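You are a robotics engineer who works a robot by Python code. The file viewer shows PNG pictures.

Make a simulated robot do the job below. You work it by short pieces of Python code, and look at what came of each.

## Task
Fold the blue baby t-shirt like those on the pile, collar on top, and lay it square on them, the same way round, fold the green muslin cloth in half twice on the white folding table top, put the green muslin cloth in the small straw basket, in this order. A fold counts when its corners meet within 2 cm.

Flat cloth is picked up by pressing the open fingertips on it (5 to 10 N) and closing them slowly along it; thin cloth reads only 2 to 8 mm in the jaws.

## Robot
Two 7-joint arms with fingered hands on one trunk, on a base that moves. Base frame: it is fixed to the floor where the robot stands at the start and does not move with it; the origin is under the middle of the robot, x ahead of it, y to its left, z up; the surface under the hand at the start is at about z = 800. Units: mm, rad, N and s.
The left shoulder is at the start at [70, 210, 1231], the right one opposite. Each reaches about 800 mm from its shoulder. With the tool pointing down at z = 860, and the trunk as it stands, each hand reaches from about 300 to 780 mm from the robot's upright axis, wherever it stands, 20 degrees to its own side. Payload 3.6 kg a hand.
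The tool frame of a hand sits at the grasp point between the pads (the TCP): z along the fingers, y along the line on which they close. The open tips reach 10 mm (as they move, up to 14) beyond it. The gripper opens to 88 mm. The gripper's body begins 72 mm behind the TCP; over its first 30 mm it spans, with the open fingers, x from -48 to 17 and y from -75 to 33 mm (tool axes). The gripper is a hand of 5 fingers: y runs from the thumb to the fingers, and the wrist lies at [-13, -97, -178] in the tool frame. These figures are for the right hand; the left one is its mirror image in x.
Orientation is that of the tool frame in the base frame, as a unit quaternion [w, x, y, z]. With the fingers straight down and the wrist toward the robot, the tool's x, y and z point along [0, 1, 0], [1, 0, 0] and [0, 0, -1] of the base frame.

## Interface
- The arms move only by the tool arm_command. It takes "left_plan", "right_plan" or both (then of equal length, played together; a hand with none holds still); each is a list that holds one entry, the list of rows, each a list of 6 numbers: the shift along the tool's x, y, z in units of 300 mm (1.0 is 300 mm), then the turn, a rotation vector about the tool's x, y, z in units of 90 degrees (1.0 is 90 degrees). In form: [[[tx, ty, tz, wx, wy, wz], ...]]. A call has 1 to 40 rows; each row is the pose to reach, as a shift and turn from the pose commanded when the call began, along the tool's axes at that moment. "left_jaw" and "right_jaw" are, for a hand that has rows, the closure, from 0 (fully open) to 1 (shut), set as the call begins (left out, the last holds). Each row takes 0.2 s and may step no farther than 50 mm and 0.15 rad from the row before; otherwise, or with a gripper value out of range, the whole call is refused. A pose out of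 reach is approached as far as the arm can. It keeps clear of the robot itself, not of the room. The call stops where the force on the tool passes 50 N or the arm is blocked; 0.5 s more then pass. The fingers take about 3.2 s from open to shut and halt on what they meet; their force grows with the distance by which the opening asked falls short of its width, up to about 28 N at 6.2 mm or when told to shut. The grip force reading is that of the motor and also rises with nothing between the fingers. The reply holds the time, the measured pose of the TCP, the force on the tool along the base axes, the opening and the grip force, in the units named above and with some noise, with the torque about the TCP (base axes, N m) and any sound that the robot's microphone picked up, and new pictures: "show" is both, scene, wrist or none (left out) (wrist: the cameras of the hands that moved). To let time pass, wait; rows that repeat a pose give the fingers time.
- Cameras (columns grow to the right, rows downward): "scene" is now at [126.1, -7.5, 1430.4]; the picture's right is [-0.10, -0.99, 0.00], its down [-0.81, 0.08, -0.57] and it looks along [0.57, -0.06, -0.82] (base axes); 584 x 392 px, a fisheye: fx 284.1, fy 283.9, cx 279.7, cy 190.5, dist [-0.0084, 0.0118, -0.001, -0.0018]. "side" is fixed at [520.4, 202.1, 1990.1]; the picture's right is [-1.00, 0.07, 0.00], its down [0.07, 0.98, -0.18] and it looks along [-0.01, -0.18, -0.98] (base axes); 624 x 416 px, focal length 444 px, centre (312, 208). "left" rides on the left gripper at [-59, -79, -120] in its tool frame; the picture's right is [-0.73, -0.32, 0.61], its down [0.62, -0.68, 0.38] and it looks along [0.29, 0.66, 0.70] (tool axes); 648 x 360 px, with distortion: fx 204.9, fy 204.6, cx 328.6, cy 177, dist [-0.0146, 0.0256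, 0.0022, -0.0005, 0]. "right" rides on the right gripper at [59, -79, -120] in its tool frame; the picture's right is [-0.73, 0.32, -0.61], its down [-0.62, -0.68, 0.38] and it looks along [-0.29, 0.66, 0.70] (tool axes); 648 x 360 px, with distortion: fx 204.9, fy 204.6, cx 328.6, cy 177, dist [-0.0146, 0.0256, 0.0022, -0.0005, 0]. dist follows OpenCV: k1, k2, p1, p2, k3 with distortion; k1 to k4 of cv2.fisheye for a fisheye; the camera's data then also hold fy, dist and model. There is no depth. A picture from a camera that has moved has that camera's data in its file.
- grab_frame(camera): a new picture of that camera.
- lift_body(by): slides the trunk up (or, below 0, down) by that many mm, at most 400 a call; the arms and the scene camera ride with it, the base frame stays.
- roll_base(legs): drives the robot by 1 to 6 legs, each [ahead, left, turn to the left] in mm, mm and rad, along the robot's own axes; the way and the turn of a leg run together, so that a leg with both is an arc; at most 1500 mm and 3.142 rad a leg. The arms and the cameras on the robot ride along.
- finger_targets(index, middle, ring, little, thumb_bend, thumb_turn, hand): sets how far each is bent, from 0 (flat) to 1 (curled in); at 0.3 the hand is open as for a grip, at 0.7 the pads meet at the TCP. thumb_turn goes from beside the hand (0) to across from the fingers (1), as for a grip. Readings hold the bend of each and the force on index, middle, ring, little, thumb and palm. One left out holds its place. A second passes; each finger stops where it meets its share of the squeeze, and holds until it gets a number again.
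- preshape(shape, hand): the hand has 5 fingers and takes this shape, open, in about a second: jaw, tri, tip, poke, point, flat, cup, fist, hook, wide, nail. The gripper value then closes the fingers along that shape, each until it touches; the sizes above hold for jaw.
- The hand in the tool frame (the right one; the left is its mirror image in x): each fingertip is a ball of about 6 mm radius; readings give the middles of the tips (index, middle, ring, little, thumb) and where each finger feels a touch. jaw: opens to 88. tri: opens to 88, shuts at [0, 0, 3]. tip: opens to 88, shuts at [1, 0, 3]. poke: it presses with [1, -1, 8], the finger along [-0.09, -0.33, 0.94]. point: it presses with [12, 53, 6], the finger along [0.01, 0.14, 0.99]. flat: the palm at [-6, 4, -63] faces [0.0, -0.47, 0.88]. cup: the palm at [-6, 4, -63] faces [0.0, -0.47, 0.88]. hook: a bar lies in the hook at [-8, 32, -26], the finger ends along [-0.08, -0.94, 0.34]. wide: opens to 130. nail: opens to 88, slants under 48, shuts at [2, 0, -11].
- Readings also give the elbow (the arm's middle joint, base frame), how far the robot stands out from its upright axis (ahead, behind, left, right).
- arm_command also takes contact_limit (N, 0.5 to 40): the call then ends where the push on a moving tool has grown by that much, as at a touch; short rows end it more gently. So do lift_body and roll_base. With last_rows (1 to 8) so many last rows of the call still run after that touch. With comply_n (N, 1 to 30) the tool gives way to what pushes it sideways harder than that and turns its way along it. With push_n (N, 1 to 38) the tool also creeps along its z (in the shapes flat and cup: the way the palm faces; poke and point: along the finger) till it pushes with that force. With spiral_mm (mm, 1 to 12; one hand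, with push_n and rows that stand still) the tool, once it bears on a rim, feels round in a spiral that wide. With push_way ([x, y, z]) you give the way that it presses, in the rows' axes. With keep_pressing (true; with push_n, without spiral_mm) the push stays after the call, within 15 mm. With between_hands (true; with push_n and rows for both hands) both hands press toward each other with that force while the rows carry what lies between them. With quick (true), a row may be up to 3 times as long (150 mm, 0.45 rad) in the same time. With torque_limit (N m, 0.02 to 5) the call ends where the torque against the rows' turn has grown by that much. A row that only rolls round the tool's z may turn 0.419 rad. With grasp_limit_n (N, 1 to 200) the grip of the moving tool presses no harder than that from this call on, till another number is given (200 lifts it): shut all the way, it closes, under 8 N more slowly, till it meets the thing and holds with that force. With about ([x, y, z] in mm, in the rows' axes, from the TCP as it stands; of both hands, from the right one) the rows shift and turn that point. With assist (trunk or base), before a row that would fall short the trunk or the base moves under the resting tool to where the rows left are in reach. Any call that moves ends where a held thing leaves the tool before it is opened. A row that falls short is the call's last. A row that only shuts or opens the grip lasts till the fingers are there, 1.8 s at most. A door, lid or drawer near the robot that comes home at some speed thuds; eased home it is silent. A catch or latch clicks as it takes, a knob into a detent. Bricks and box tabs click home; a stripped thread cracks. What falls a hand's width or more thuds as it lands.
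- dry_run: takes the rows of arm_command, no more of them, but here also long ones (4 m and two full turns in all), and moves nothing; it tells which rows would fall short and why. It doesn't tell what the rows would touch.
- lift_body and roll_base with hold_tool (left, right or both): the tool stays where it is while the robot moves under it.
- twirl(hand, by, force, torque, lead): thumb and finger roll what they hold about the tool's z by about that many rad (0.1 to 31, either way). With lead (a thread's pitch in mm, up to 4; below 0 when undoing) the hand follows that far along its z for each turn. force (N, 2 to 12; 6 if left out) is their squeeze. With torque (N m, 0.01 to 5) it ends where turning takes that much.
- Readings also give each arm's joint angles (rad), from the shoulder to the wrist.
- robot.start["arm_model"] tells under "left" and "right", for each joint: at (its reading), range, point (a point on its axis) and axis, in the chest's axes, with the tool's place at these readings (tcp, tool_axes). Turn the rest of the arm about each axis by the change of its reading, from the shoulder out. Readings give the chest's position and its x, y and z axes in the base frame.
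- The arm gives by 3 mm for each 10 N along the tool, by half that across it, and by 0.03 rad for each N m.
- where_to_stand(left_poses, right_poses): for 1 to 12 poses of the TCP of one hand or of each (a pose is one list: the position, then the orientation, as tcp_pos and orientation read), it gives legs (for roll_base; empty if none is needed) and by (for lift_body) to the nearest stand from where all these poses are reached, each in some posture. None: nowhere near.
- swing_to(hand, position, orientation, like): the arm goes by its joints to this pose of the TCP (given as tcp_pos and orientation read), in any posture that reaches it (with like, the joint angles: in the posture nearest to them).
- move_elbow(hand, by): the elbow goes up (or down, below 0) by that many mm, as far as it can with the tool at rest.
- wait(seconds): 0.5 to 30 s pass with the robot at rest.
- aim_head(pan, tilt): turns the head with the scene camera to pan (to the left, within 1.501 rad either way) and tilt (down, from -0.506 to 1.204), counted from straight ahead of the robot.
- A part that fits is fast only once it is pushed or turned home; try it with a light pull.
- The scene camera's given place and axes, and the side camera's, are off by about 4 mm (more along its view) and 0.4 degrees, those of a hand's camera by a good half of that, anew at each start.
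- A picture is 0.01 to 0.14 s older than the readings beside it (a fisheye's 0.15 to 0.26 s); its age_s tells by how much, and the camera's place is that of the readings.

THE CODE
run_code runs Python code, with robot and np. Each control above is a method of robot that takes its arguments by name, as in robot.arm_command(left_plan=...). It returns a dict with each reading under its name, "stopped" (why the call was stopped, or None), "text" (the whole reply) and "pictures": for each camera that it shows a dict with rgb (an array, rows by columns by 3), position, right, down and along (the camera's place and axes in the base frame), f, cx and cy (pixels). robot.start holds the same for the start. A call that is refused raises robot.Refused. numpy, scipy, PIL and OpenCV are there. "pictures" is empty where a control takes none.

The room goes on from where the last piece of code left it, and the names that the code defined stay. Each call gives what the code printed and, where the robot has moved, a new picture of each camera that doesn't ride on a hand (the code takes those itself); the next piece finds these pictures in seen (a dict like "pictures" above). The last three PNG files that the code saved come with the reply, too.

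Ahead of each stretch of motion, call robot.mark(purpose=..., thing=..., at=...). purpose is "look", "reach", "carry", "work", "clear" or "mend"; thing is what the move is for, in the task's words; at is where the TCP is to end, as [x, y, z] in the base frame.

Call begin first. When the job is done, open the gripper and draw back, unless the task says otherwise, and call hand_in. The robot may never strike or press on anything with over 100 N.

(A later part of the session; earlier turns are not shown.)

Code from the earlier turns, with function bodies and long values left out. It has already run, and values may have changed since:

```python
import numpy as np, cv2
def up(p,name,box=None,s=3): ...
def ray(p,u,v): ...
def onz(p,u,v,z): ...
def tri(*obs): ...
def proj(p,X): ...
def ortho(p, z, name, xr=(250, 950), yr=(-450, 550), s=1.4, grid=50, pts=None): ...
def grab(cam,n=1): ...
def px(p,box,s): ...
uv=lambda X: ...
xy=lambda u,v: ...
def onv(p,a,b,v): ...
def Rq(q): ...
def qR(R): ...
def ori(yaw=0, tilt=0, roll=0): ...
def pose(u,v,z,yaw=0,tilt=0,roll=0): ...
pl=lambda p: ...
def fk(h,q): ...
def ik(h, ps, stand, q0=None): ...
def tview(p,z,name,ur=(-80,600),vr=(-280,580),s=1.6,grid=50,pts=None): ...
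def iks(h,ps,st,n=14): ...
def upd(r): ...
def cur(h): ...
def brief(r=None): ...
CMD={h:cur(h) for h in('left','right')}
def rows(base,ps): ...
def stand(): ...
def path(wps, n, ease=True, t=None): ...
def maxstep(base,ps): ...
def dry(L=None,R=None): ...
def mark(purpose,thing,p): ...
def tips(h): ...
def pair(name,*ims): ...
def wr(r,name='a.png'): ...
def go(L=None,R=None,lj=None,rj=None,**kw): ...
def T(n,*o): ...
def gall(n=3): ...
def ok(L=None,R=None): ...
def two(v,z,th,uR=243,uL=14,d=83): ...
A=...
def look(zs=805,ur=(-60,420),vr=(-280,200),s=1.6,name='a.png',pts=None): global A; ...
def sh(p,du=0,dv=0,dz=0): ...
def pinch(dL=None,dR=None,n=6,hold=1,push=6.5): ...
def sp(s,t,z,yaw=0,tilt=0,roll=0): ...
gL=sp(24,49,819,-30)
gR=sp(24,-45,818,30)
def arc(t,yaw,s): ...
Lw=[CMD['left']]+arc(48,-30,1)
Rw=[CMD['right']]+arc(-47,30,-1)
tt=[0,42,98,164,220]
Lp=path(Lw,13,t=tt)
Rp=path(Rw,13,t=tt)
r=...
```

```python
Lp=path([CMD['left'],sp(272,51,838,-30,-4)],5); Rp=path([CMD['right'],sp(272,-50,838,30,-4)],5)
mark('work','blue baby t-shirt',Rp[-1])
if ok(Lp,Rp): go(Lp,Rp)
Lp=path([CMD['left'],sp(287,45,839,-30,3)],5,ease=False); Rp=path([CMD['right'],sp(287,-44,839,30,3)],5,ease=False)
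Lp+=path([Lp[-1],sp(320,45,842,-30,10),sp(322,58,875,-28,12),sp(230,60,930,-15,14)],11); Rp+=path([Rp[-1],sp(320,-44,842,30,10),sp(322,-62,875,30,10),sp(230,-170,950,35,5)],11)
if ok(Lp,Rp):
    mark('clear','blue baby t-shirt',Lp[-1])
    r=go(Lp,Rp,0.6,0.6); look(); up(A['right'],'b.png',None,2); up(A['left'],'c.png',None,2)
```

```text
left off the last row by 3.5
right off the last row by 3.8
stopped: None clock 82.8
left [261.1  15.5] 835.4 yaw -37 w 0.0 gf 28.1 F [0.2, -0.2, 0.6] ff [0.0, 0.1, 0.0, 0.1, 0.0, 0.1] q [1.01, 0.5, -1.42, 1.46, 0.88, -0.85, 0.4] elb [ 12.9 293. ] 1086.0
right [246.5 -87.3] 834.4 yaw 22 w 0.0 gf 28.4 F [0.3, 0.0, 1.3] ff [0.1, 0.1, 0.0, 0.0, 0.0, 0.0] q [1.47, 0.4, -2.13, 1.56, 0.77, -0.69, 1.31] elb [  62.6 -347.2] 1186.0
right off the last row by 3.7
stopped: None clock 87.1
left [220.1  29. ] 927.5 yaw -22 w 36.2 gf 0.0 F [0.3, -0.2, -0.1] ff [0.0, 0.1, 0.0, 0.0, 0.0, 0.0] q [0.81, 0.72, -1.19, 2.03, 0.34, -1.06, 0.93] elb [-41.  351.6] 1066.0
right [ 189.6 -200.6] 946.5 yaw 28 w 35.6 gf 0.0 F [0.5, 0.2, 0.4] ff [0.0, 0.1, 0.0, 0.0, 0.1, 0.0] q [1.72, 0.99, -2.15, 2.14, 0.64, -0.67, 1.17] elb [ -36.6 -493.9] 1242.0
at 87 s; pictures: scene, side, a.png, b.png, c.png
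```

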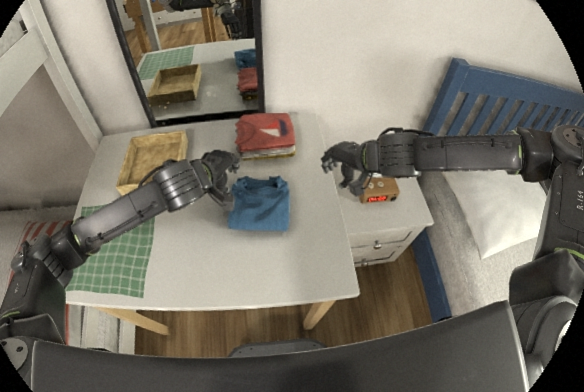

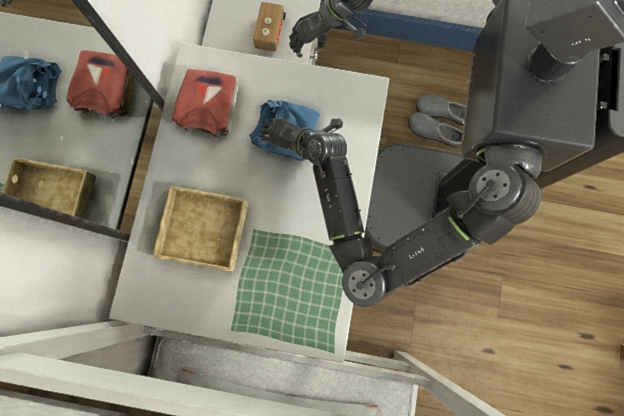

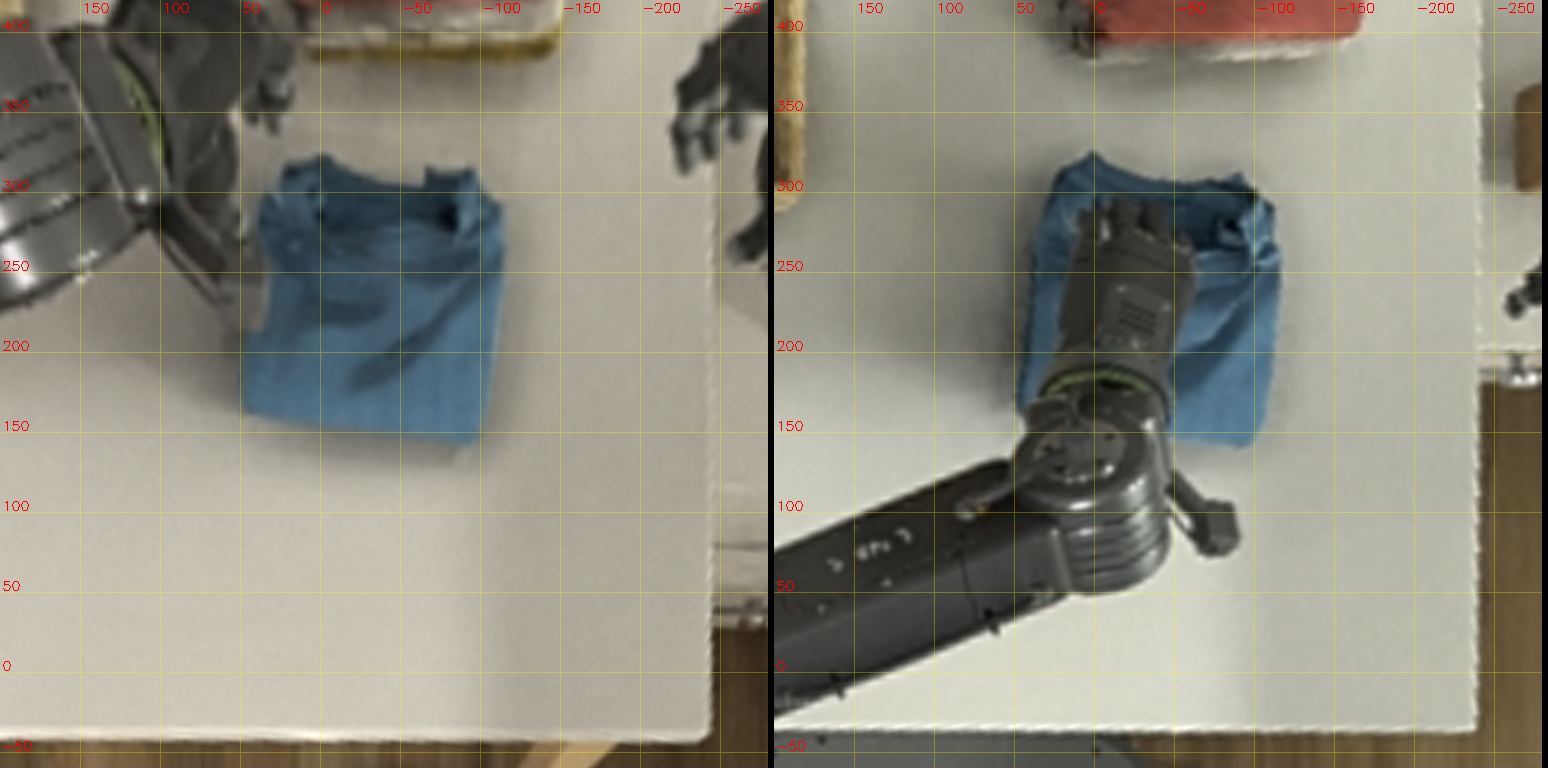

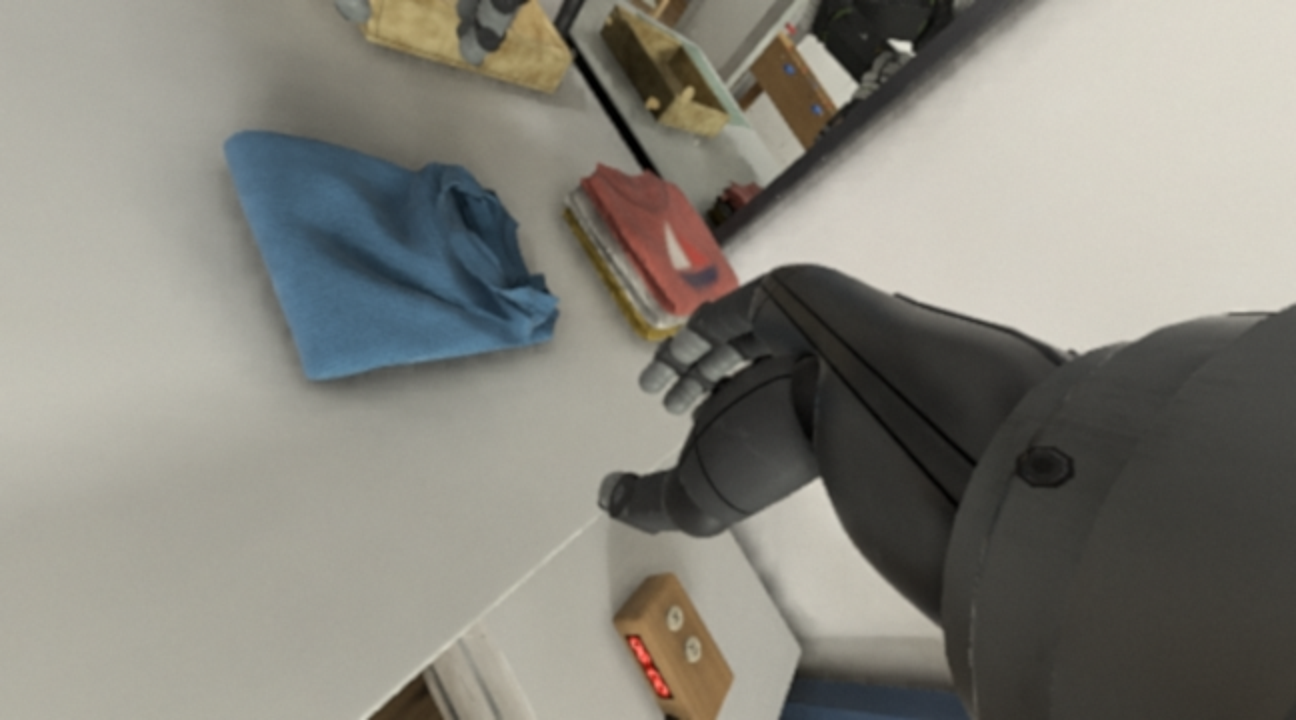

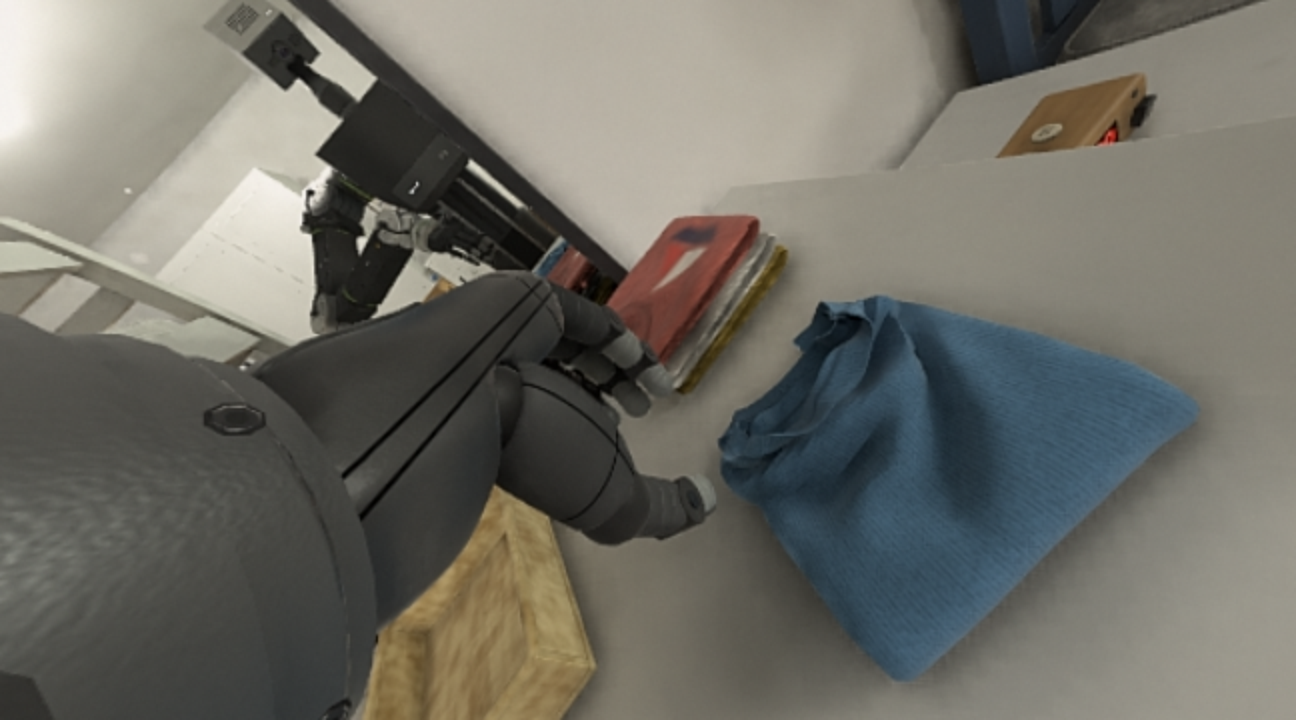

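```python
lf=px(A['left'],(0,0),2); rt=px(A['right'],(0,0),2)
T('foldL',lf(903,676),rt(232,140)); T('foldR',lf(1195,410),rt(312,375)); T('hemR',lf(822,304),rt(545,277))
pair('a.png',tview(A['left'],812,None,(110,350),(-140,80),3.2,20),tview(A['right'],812,None,(110,350),(-140,80),3.2,20))
pair('b.png',tview(A['scene'],852,None,(350,560),(-180,60),3,20),tview(A['side'],852,None,(350,560),(-180,60),3,20))
```

```text
foldL [158.5  47.7] 820.3 [0.9, 0.9]
foldR [140.4 -91.1] 811.6 [0.1, 0.1]
hemR [275.3 -79.6] 849.1 [0.4, 0.4]
at 87 s; pictures: a.png, b.png
```

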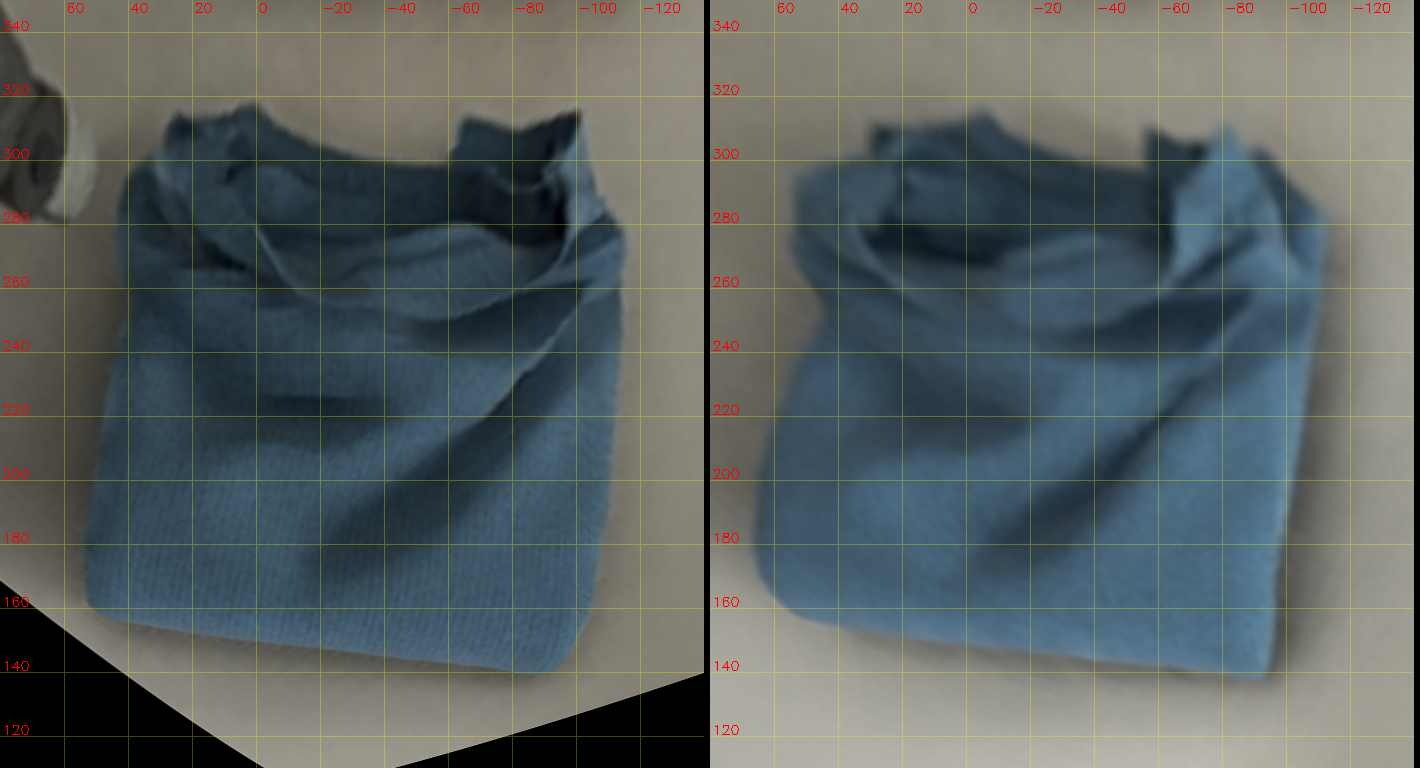

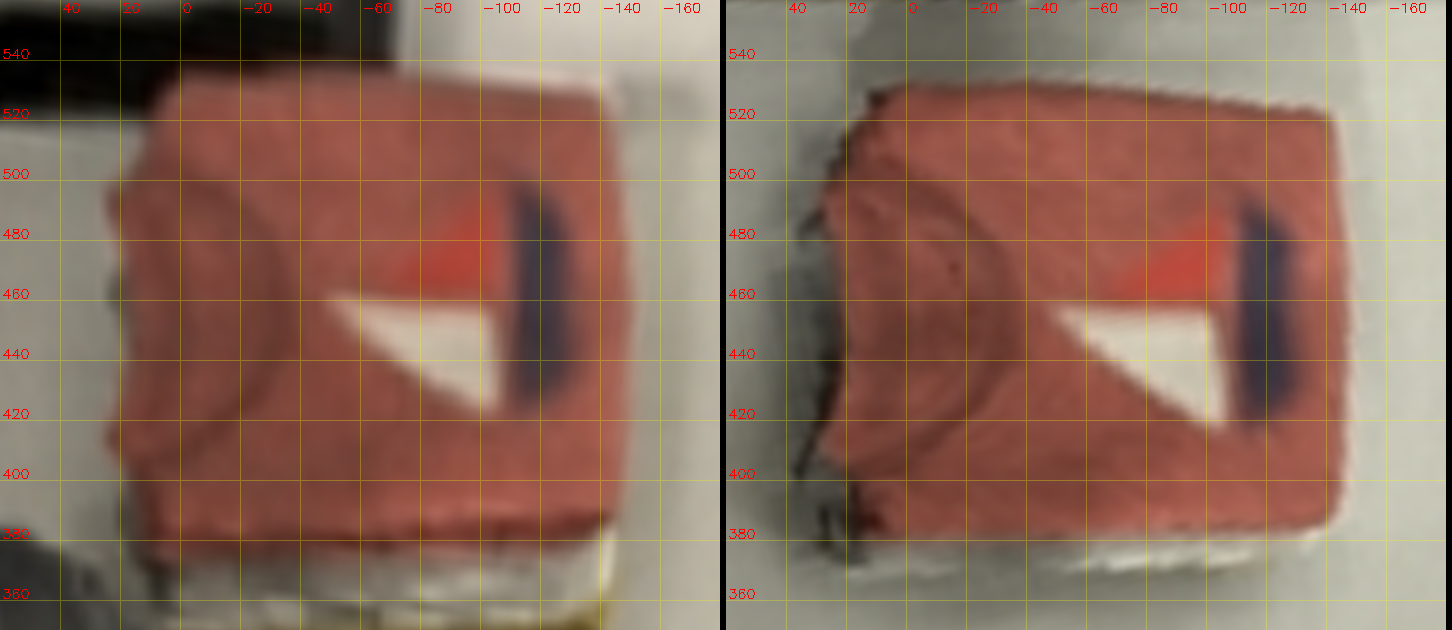

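```python
gL=sp(179,-2,818,0,15)
Lp=path([CMD['left'],sp(186,8,885,-3,15),sp(179,-2,845,0,15),gL],10)
if ok(Lp):
    mark('reach','blue baby t-shirt',gL)
    go(Lp,None,0.545)
    dn=[float(x) for x in gL[1].inv().apply([0,0,-1.])]
    r=go([gL]*2,None,push_n=4,push_way=dn,show='wrist'); print(tips('left')); wr(r); up(grab('right'),'b.png',(60,30,330,230),4)
```

```text
stopped: None clock 89.6
left [161.3 -26.2] 816.8 yaw -7 w 40.3 gf 0.0 F [0.1, 0.1, 1.9] ff [0.0, 0.0, 0.0, 0.0, 1.4, 0.0] q [0.55, 0.45, -1.33, 1.87, -0.23, -1.26, 1.31] elb [-73.4 279.5] 989.0
right [ 189.5 -200.8] 946.5 yaw 28 w 35.6 gf 0.1 F [0.6, 0.0, 0.4] ff [0.1, 0.1, 0.1, 0.0, 0.1, 0.1] q [1.72, 0.99, -2.15, 2.13, 0.63, -0.67, 1.17] elb [ -36.6 -493.9] 1243.0
stopped: None clock 90.3
left [160.5 -26.5] 817.1 yaw -7 w 39.5 gf 0.0 F [-0.2, 0.4, 5.8] ff [0.0, 0.1, 0.0, 0.0, 5.5, 0.0] q [0.55, 0.45, -1.33, 1.87, -0.23, -1.26, 1.31] elb [-73.2 278.6] 989.0
right [ 189.2 -200.3] 947.0 yaw 28 w 35.6 gf 0.1 F [0.9, 0.2, 0.5] ff [0.0, 0.0, 0.0, 0.1, 0.1, 0.0] q [1.72, 0.99, -2.15, 2.13, 0.64, -0.67, 1.17] elb [ -35.9 -492.6] 1243.0
[[185.3 -34.6 820.3]
 [186.7 -21.2 820.8]
 [188.5  -7.7 823.6]
 [189.3   6.1 834.1]
 [135.6 -23.6 808.3]]
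at 90 s; pictures: scene, side, a.png, b.png
```

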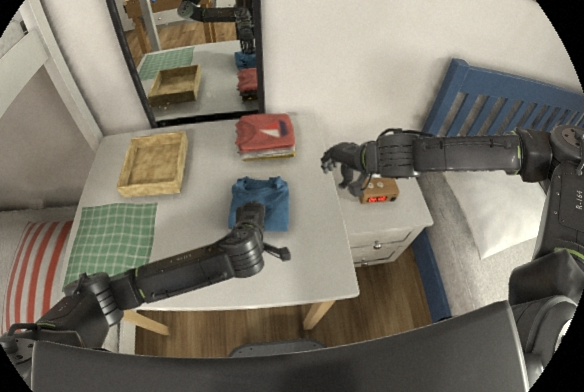

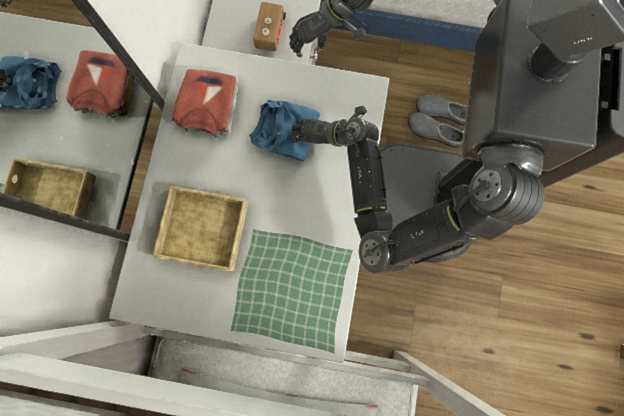

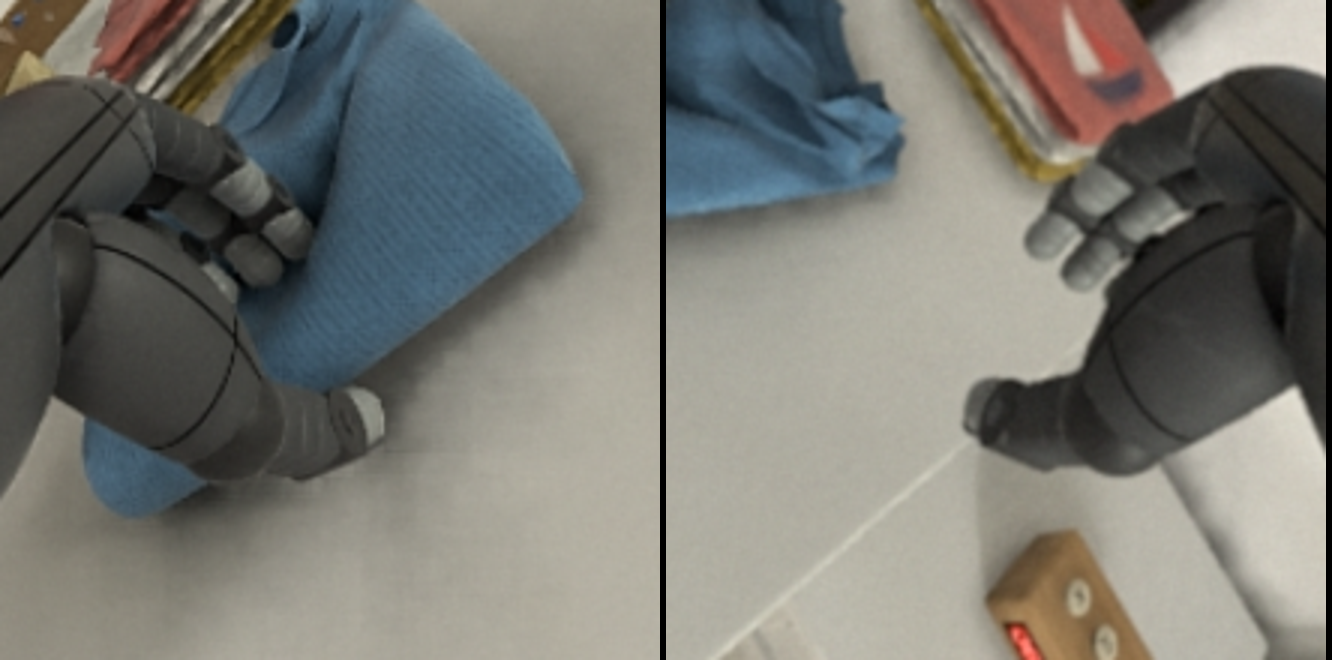

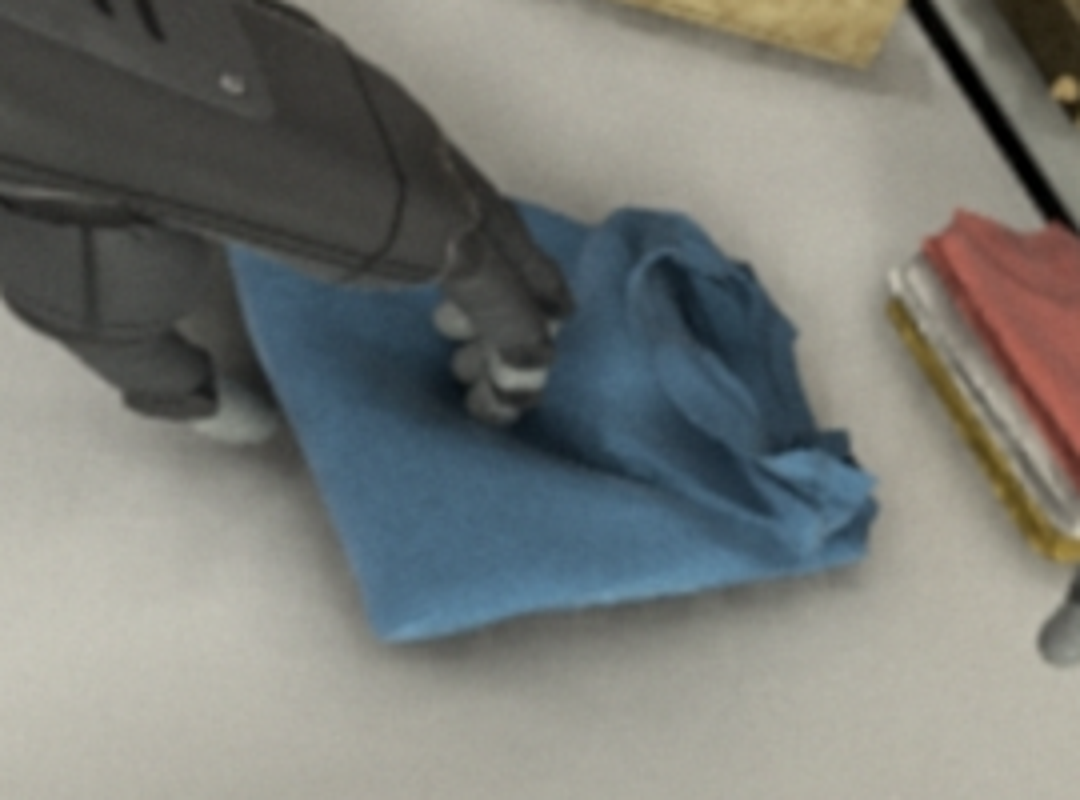

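```python
n=7; L=[sh(CMD['left'],*(np.array([14,-1.8,-4.5])*min(1,(i+1)/n))) for i in range(n+2)]
mark('reach','blue baby t-shirt',L[-1])
r=go(L,None,1,push_n=4,push_way=dn,show='wrist'); print(tips('left')); wr(r); up(grab('right'),'b.png',(60,30,330,230),4)
```

```text
left off the last row by 3.2
stopped: None clock 92.8
left [175.2 -27.7] 815.7 yaw -7 w 0.0 gf 28.1 F [-1.2, 0.2, 5.0] ff [0.1, 0.0, 0.0, 0.1, 0.0, 0.0] q [0.56, 0.44, -1.32, 1.82, -0.21, -1.23, 1.3] elb [-68.1 274.7] 990.0
right [ 189.3 -200.3] 946.9 yaw 28 w 35.6 gf 0.1 F [0.7, 0.1, 0.3] ff [0.1, 0.0, 0.0, 0.0, 0.0, 0.1] q [1.72, 0.99, -2.15, 2.13, 0.64, -0.67, 1.17] elb [ -35.9 -492.6] 1243.0
[[181.4 -34.9 813.4]
 [182.9 -17.8 814.5]
 [179.2  -4.2 814.8]
 [178.3   8.1 827.2]
 [170.9 -26.  811.6]]
at 93 s; pictures: scene, side, a.png, b.png
```

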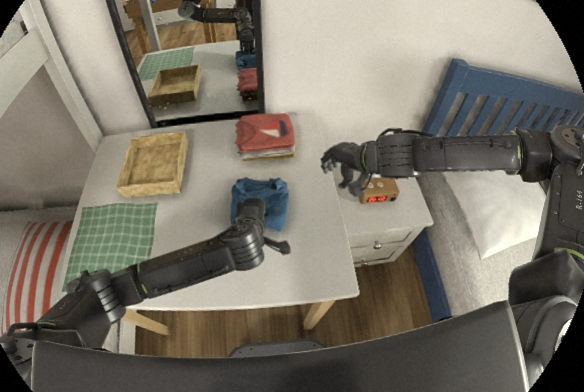

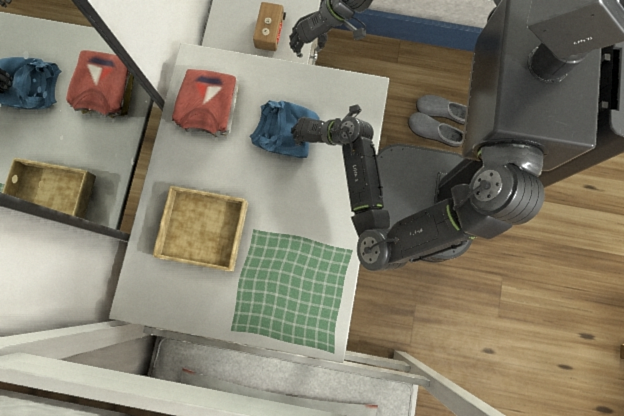

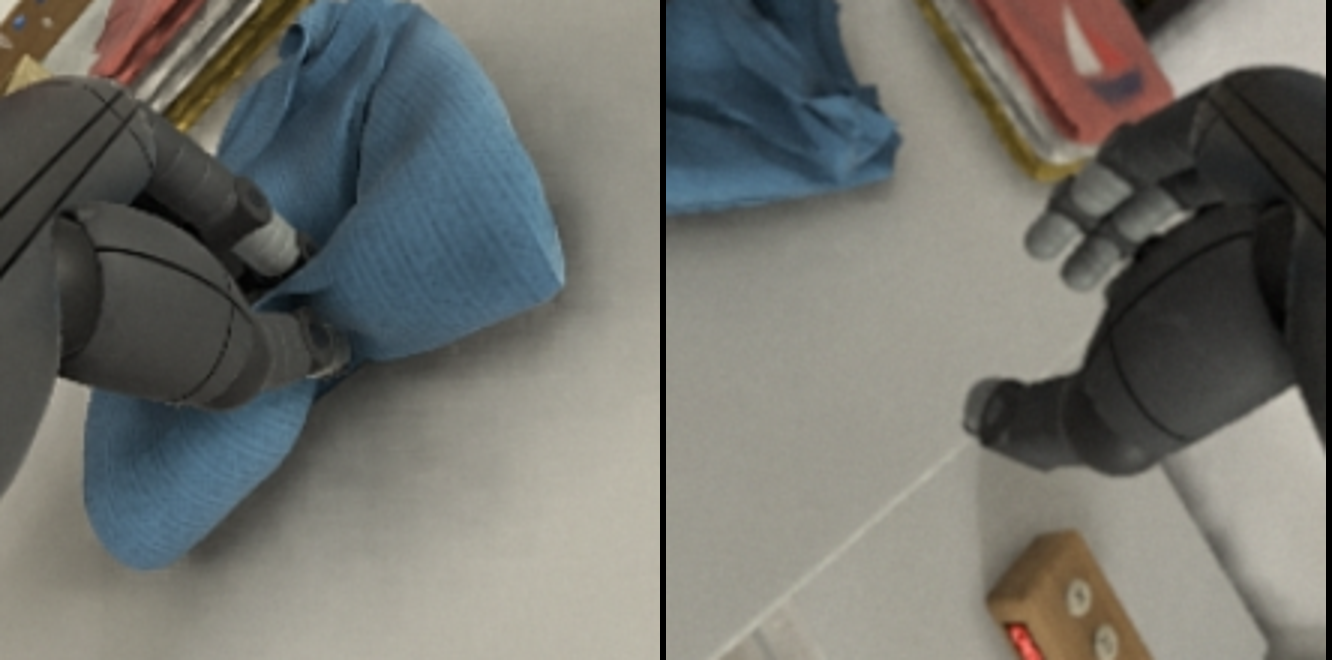

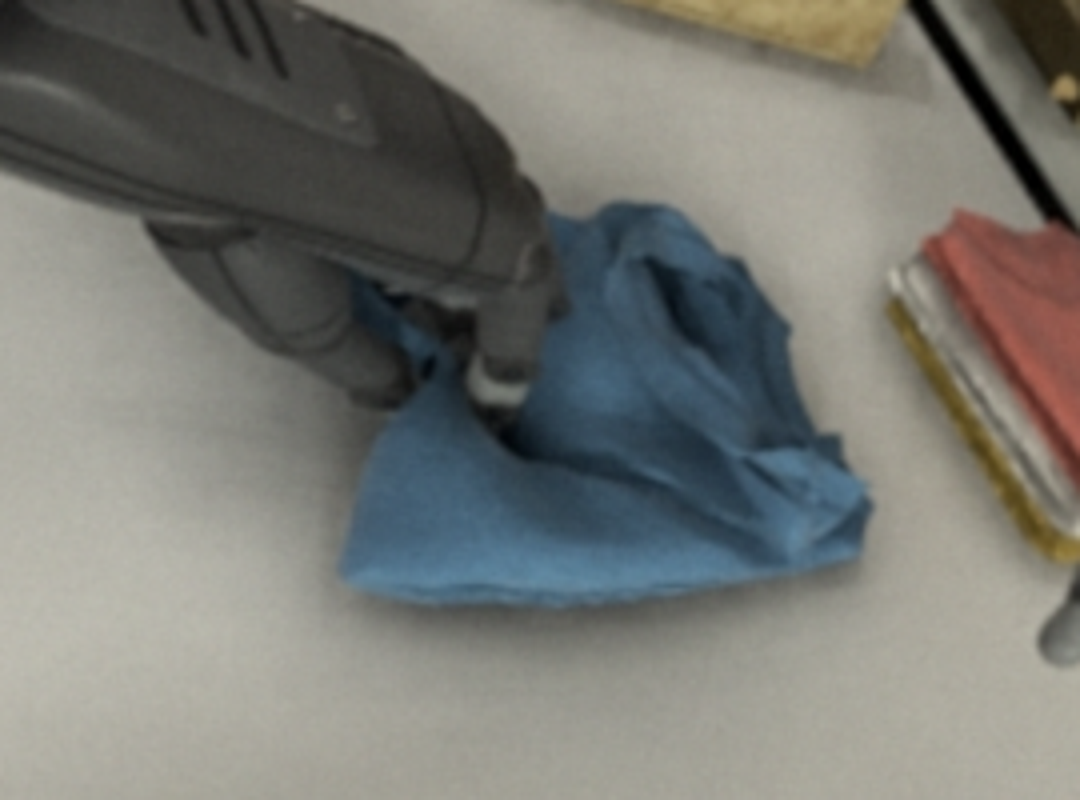

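```python
Lp=path([CMD['left'],sp(205,0,865,0,12),sp(240,5,935,-8,5),pose(270,0,1000,-28,0)],13)
if ok(Lp):
    mark('carry','blue baby t-shirt',Lp[-1])
    r=go(Lp); A=gall(); up(A['right'],'a.png',None,2); up(A['left'],'b.png',None,2); up(A['scene'],'c.png',(170,80,330,250),6)
```

```text
stopped: None clock 96.3
left [270.2   0.2] 998.3 yaw -28 w 0.0 gf 27.7 F [0.0, 0.5, -0.6] ff [0.0, 0.0, 0.0, 0.1, 0.1, 0.0] q [1.2, 0.54, -1.25, 1.72, 0.89, -1.2, 0.66] elb [ 33.  303.2] 1139.0
right [ 189.7 -200.3] 946.8 yaw 28 w 35.6 gf 0.1 F [0.9, -0.1, 0.2] ff [0.0, 0.0, 0.1, 0.0, 0.0, 0.1] q [1.72, 0.99, -2.15, 2.13, 0.63, -0.67, 1.18] elb [ -36.6 -493.9] 1243.0
at 97 s; pictures: scene, side, a.png, b.png, c.png
```

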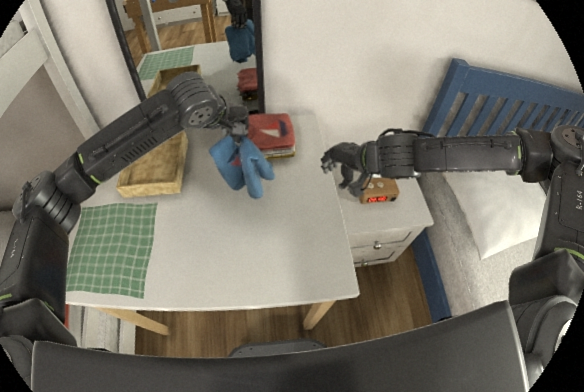

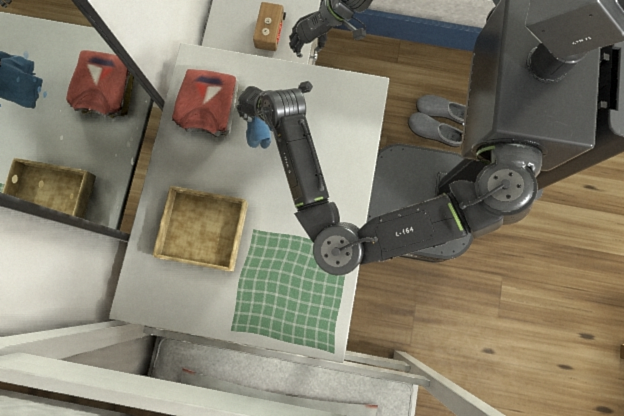

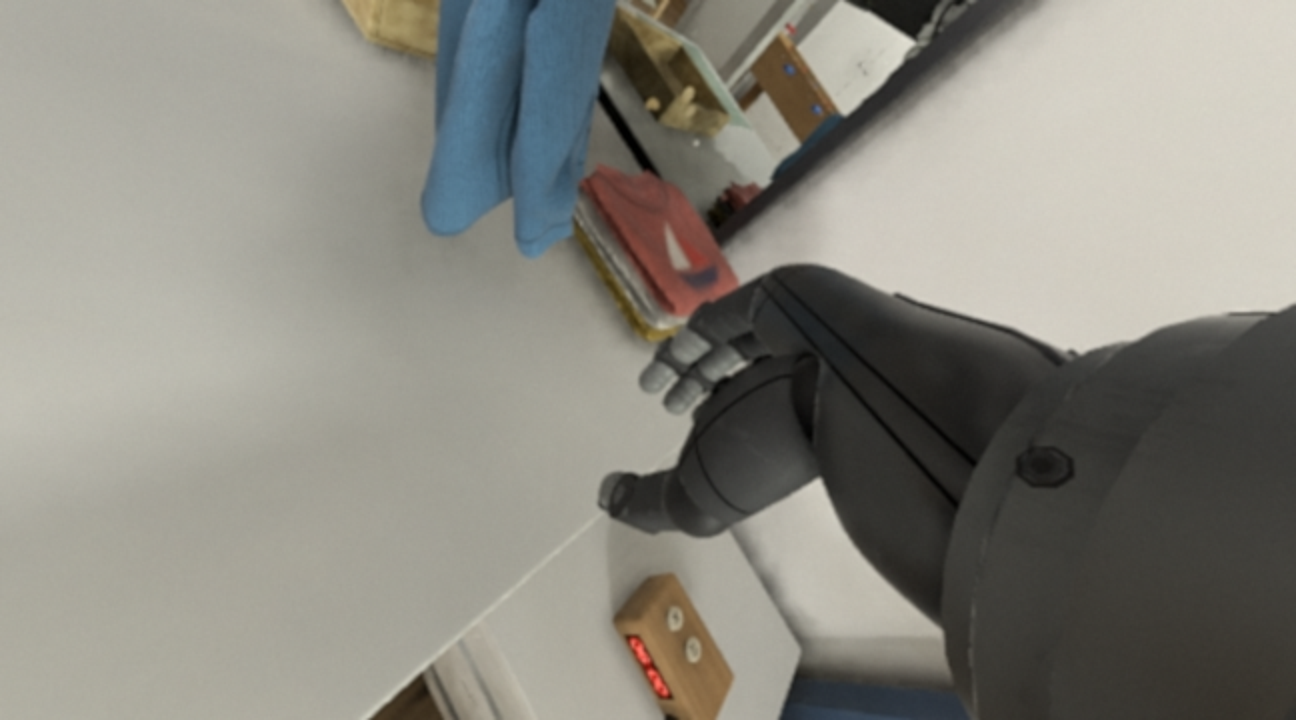

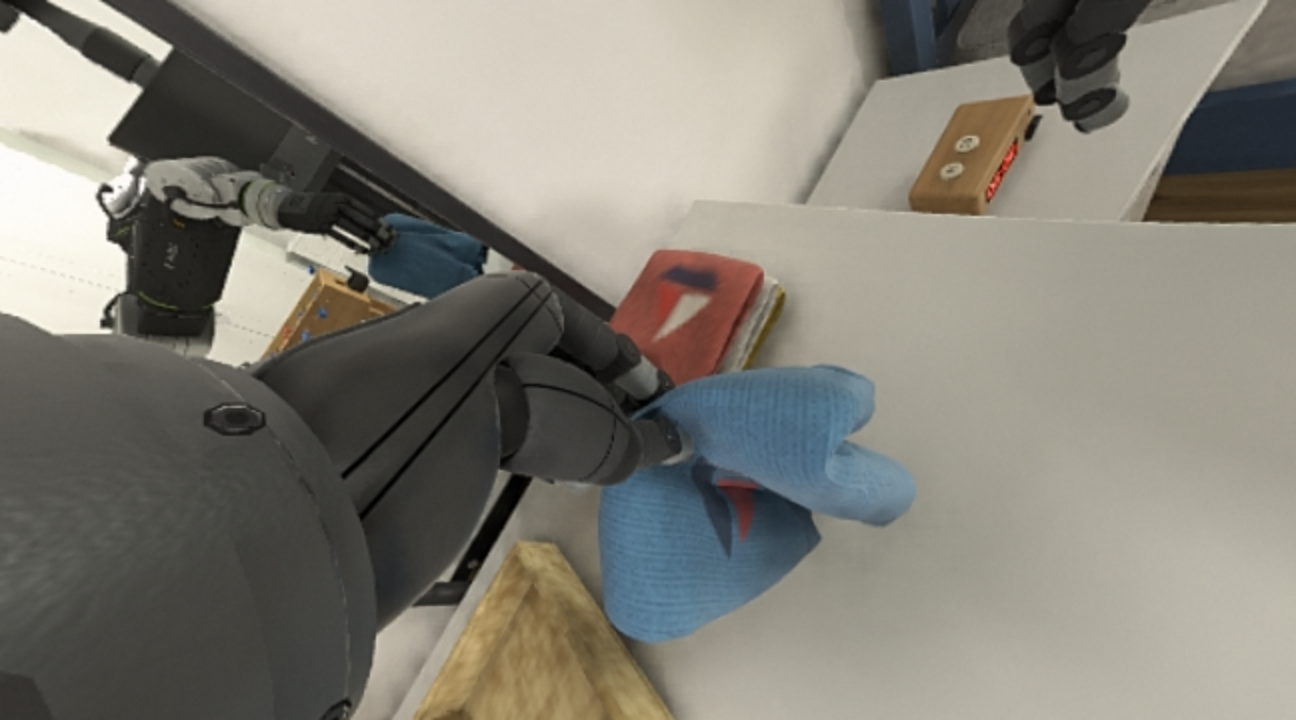

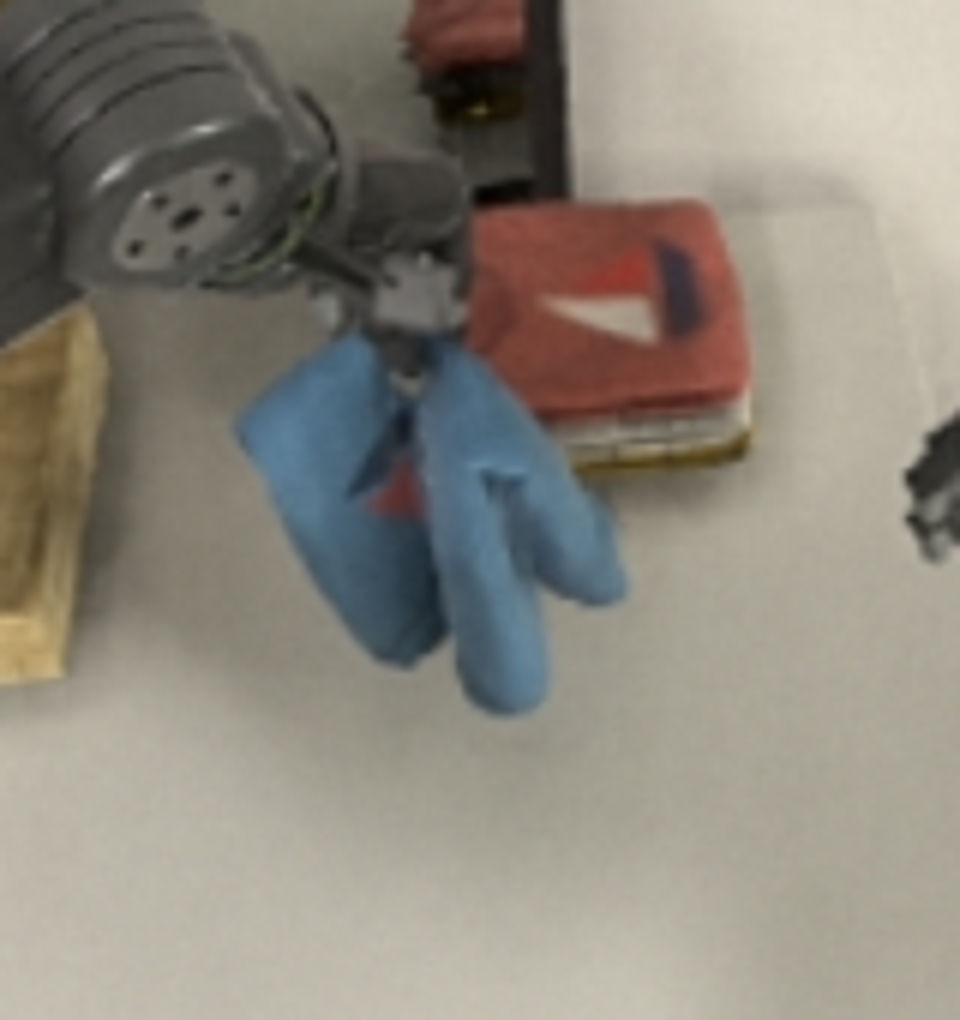

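```python
up(A['side'],'a.png',(225,80,305,160),12); up(A['left'],'b.png',(280,160,480,340),6); up(A['scene'],'c.png',(195,110,295,210),10)
```

```text
at 97 s; pictures: a.png, b.png, c.png
```

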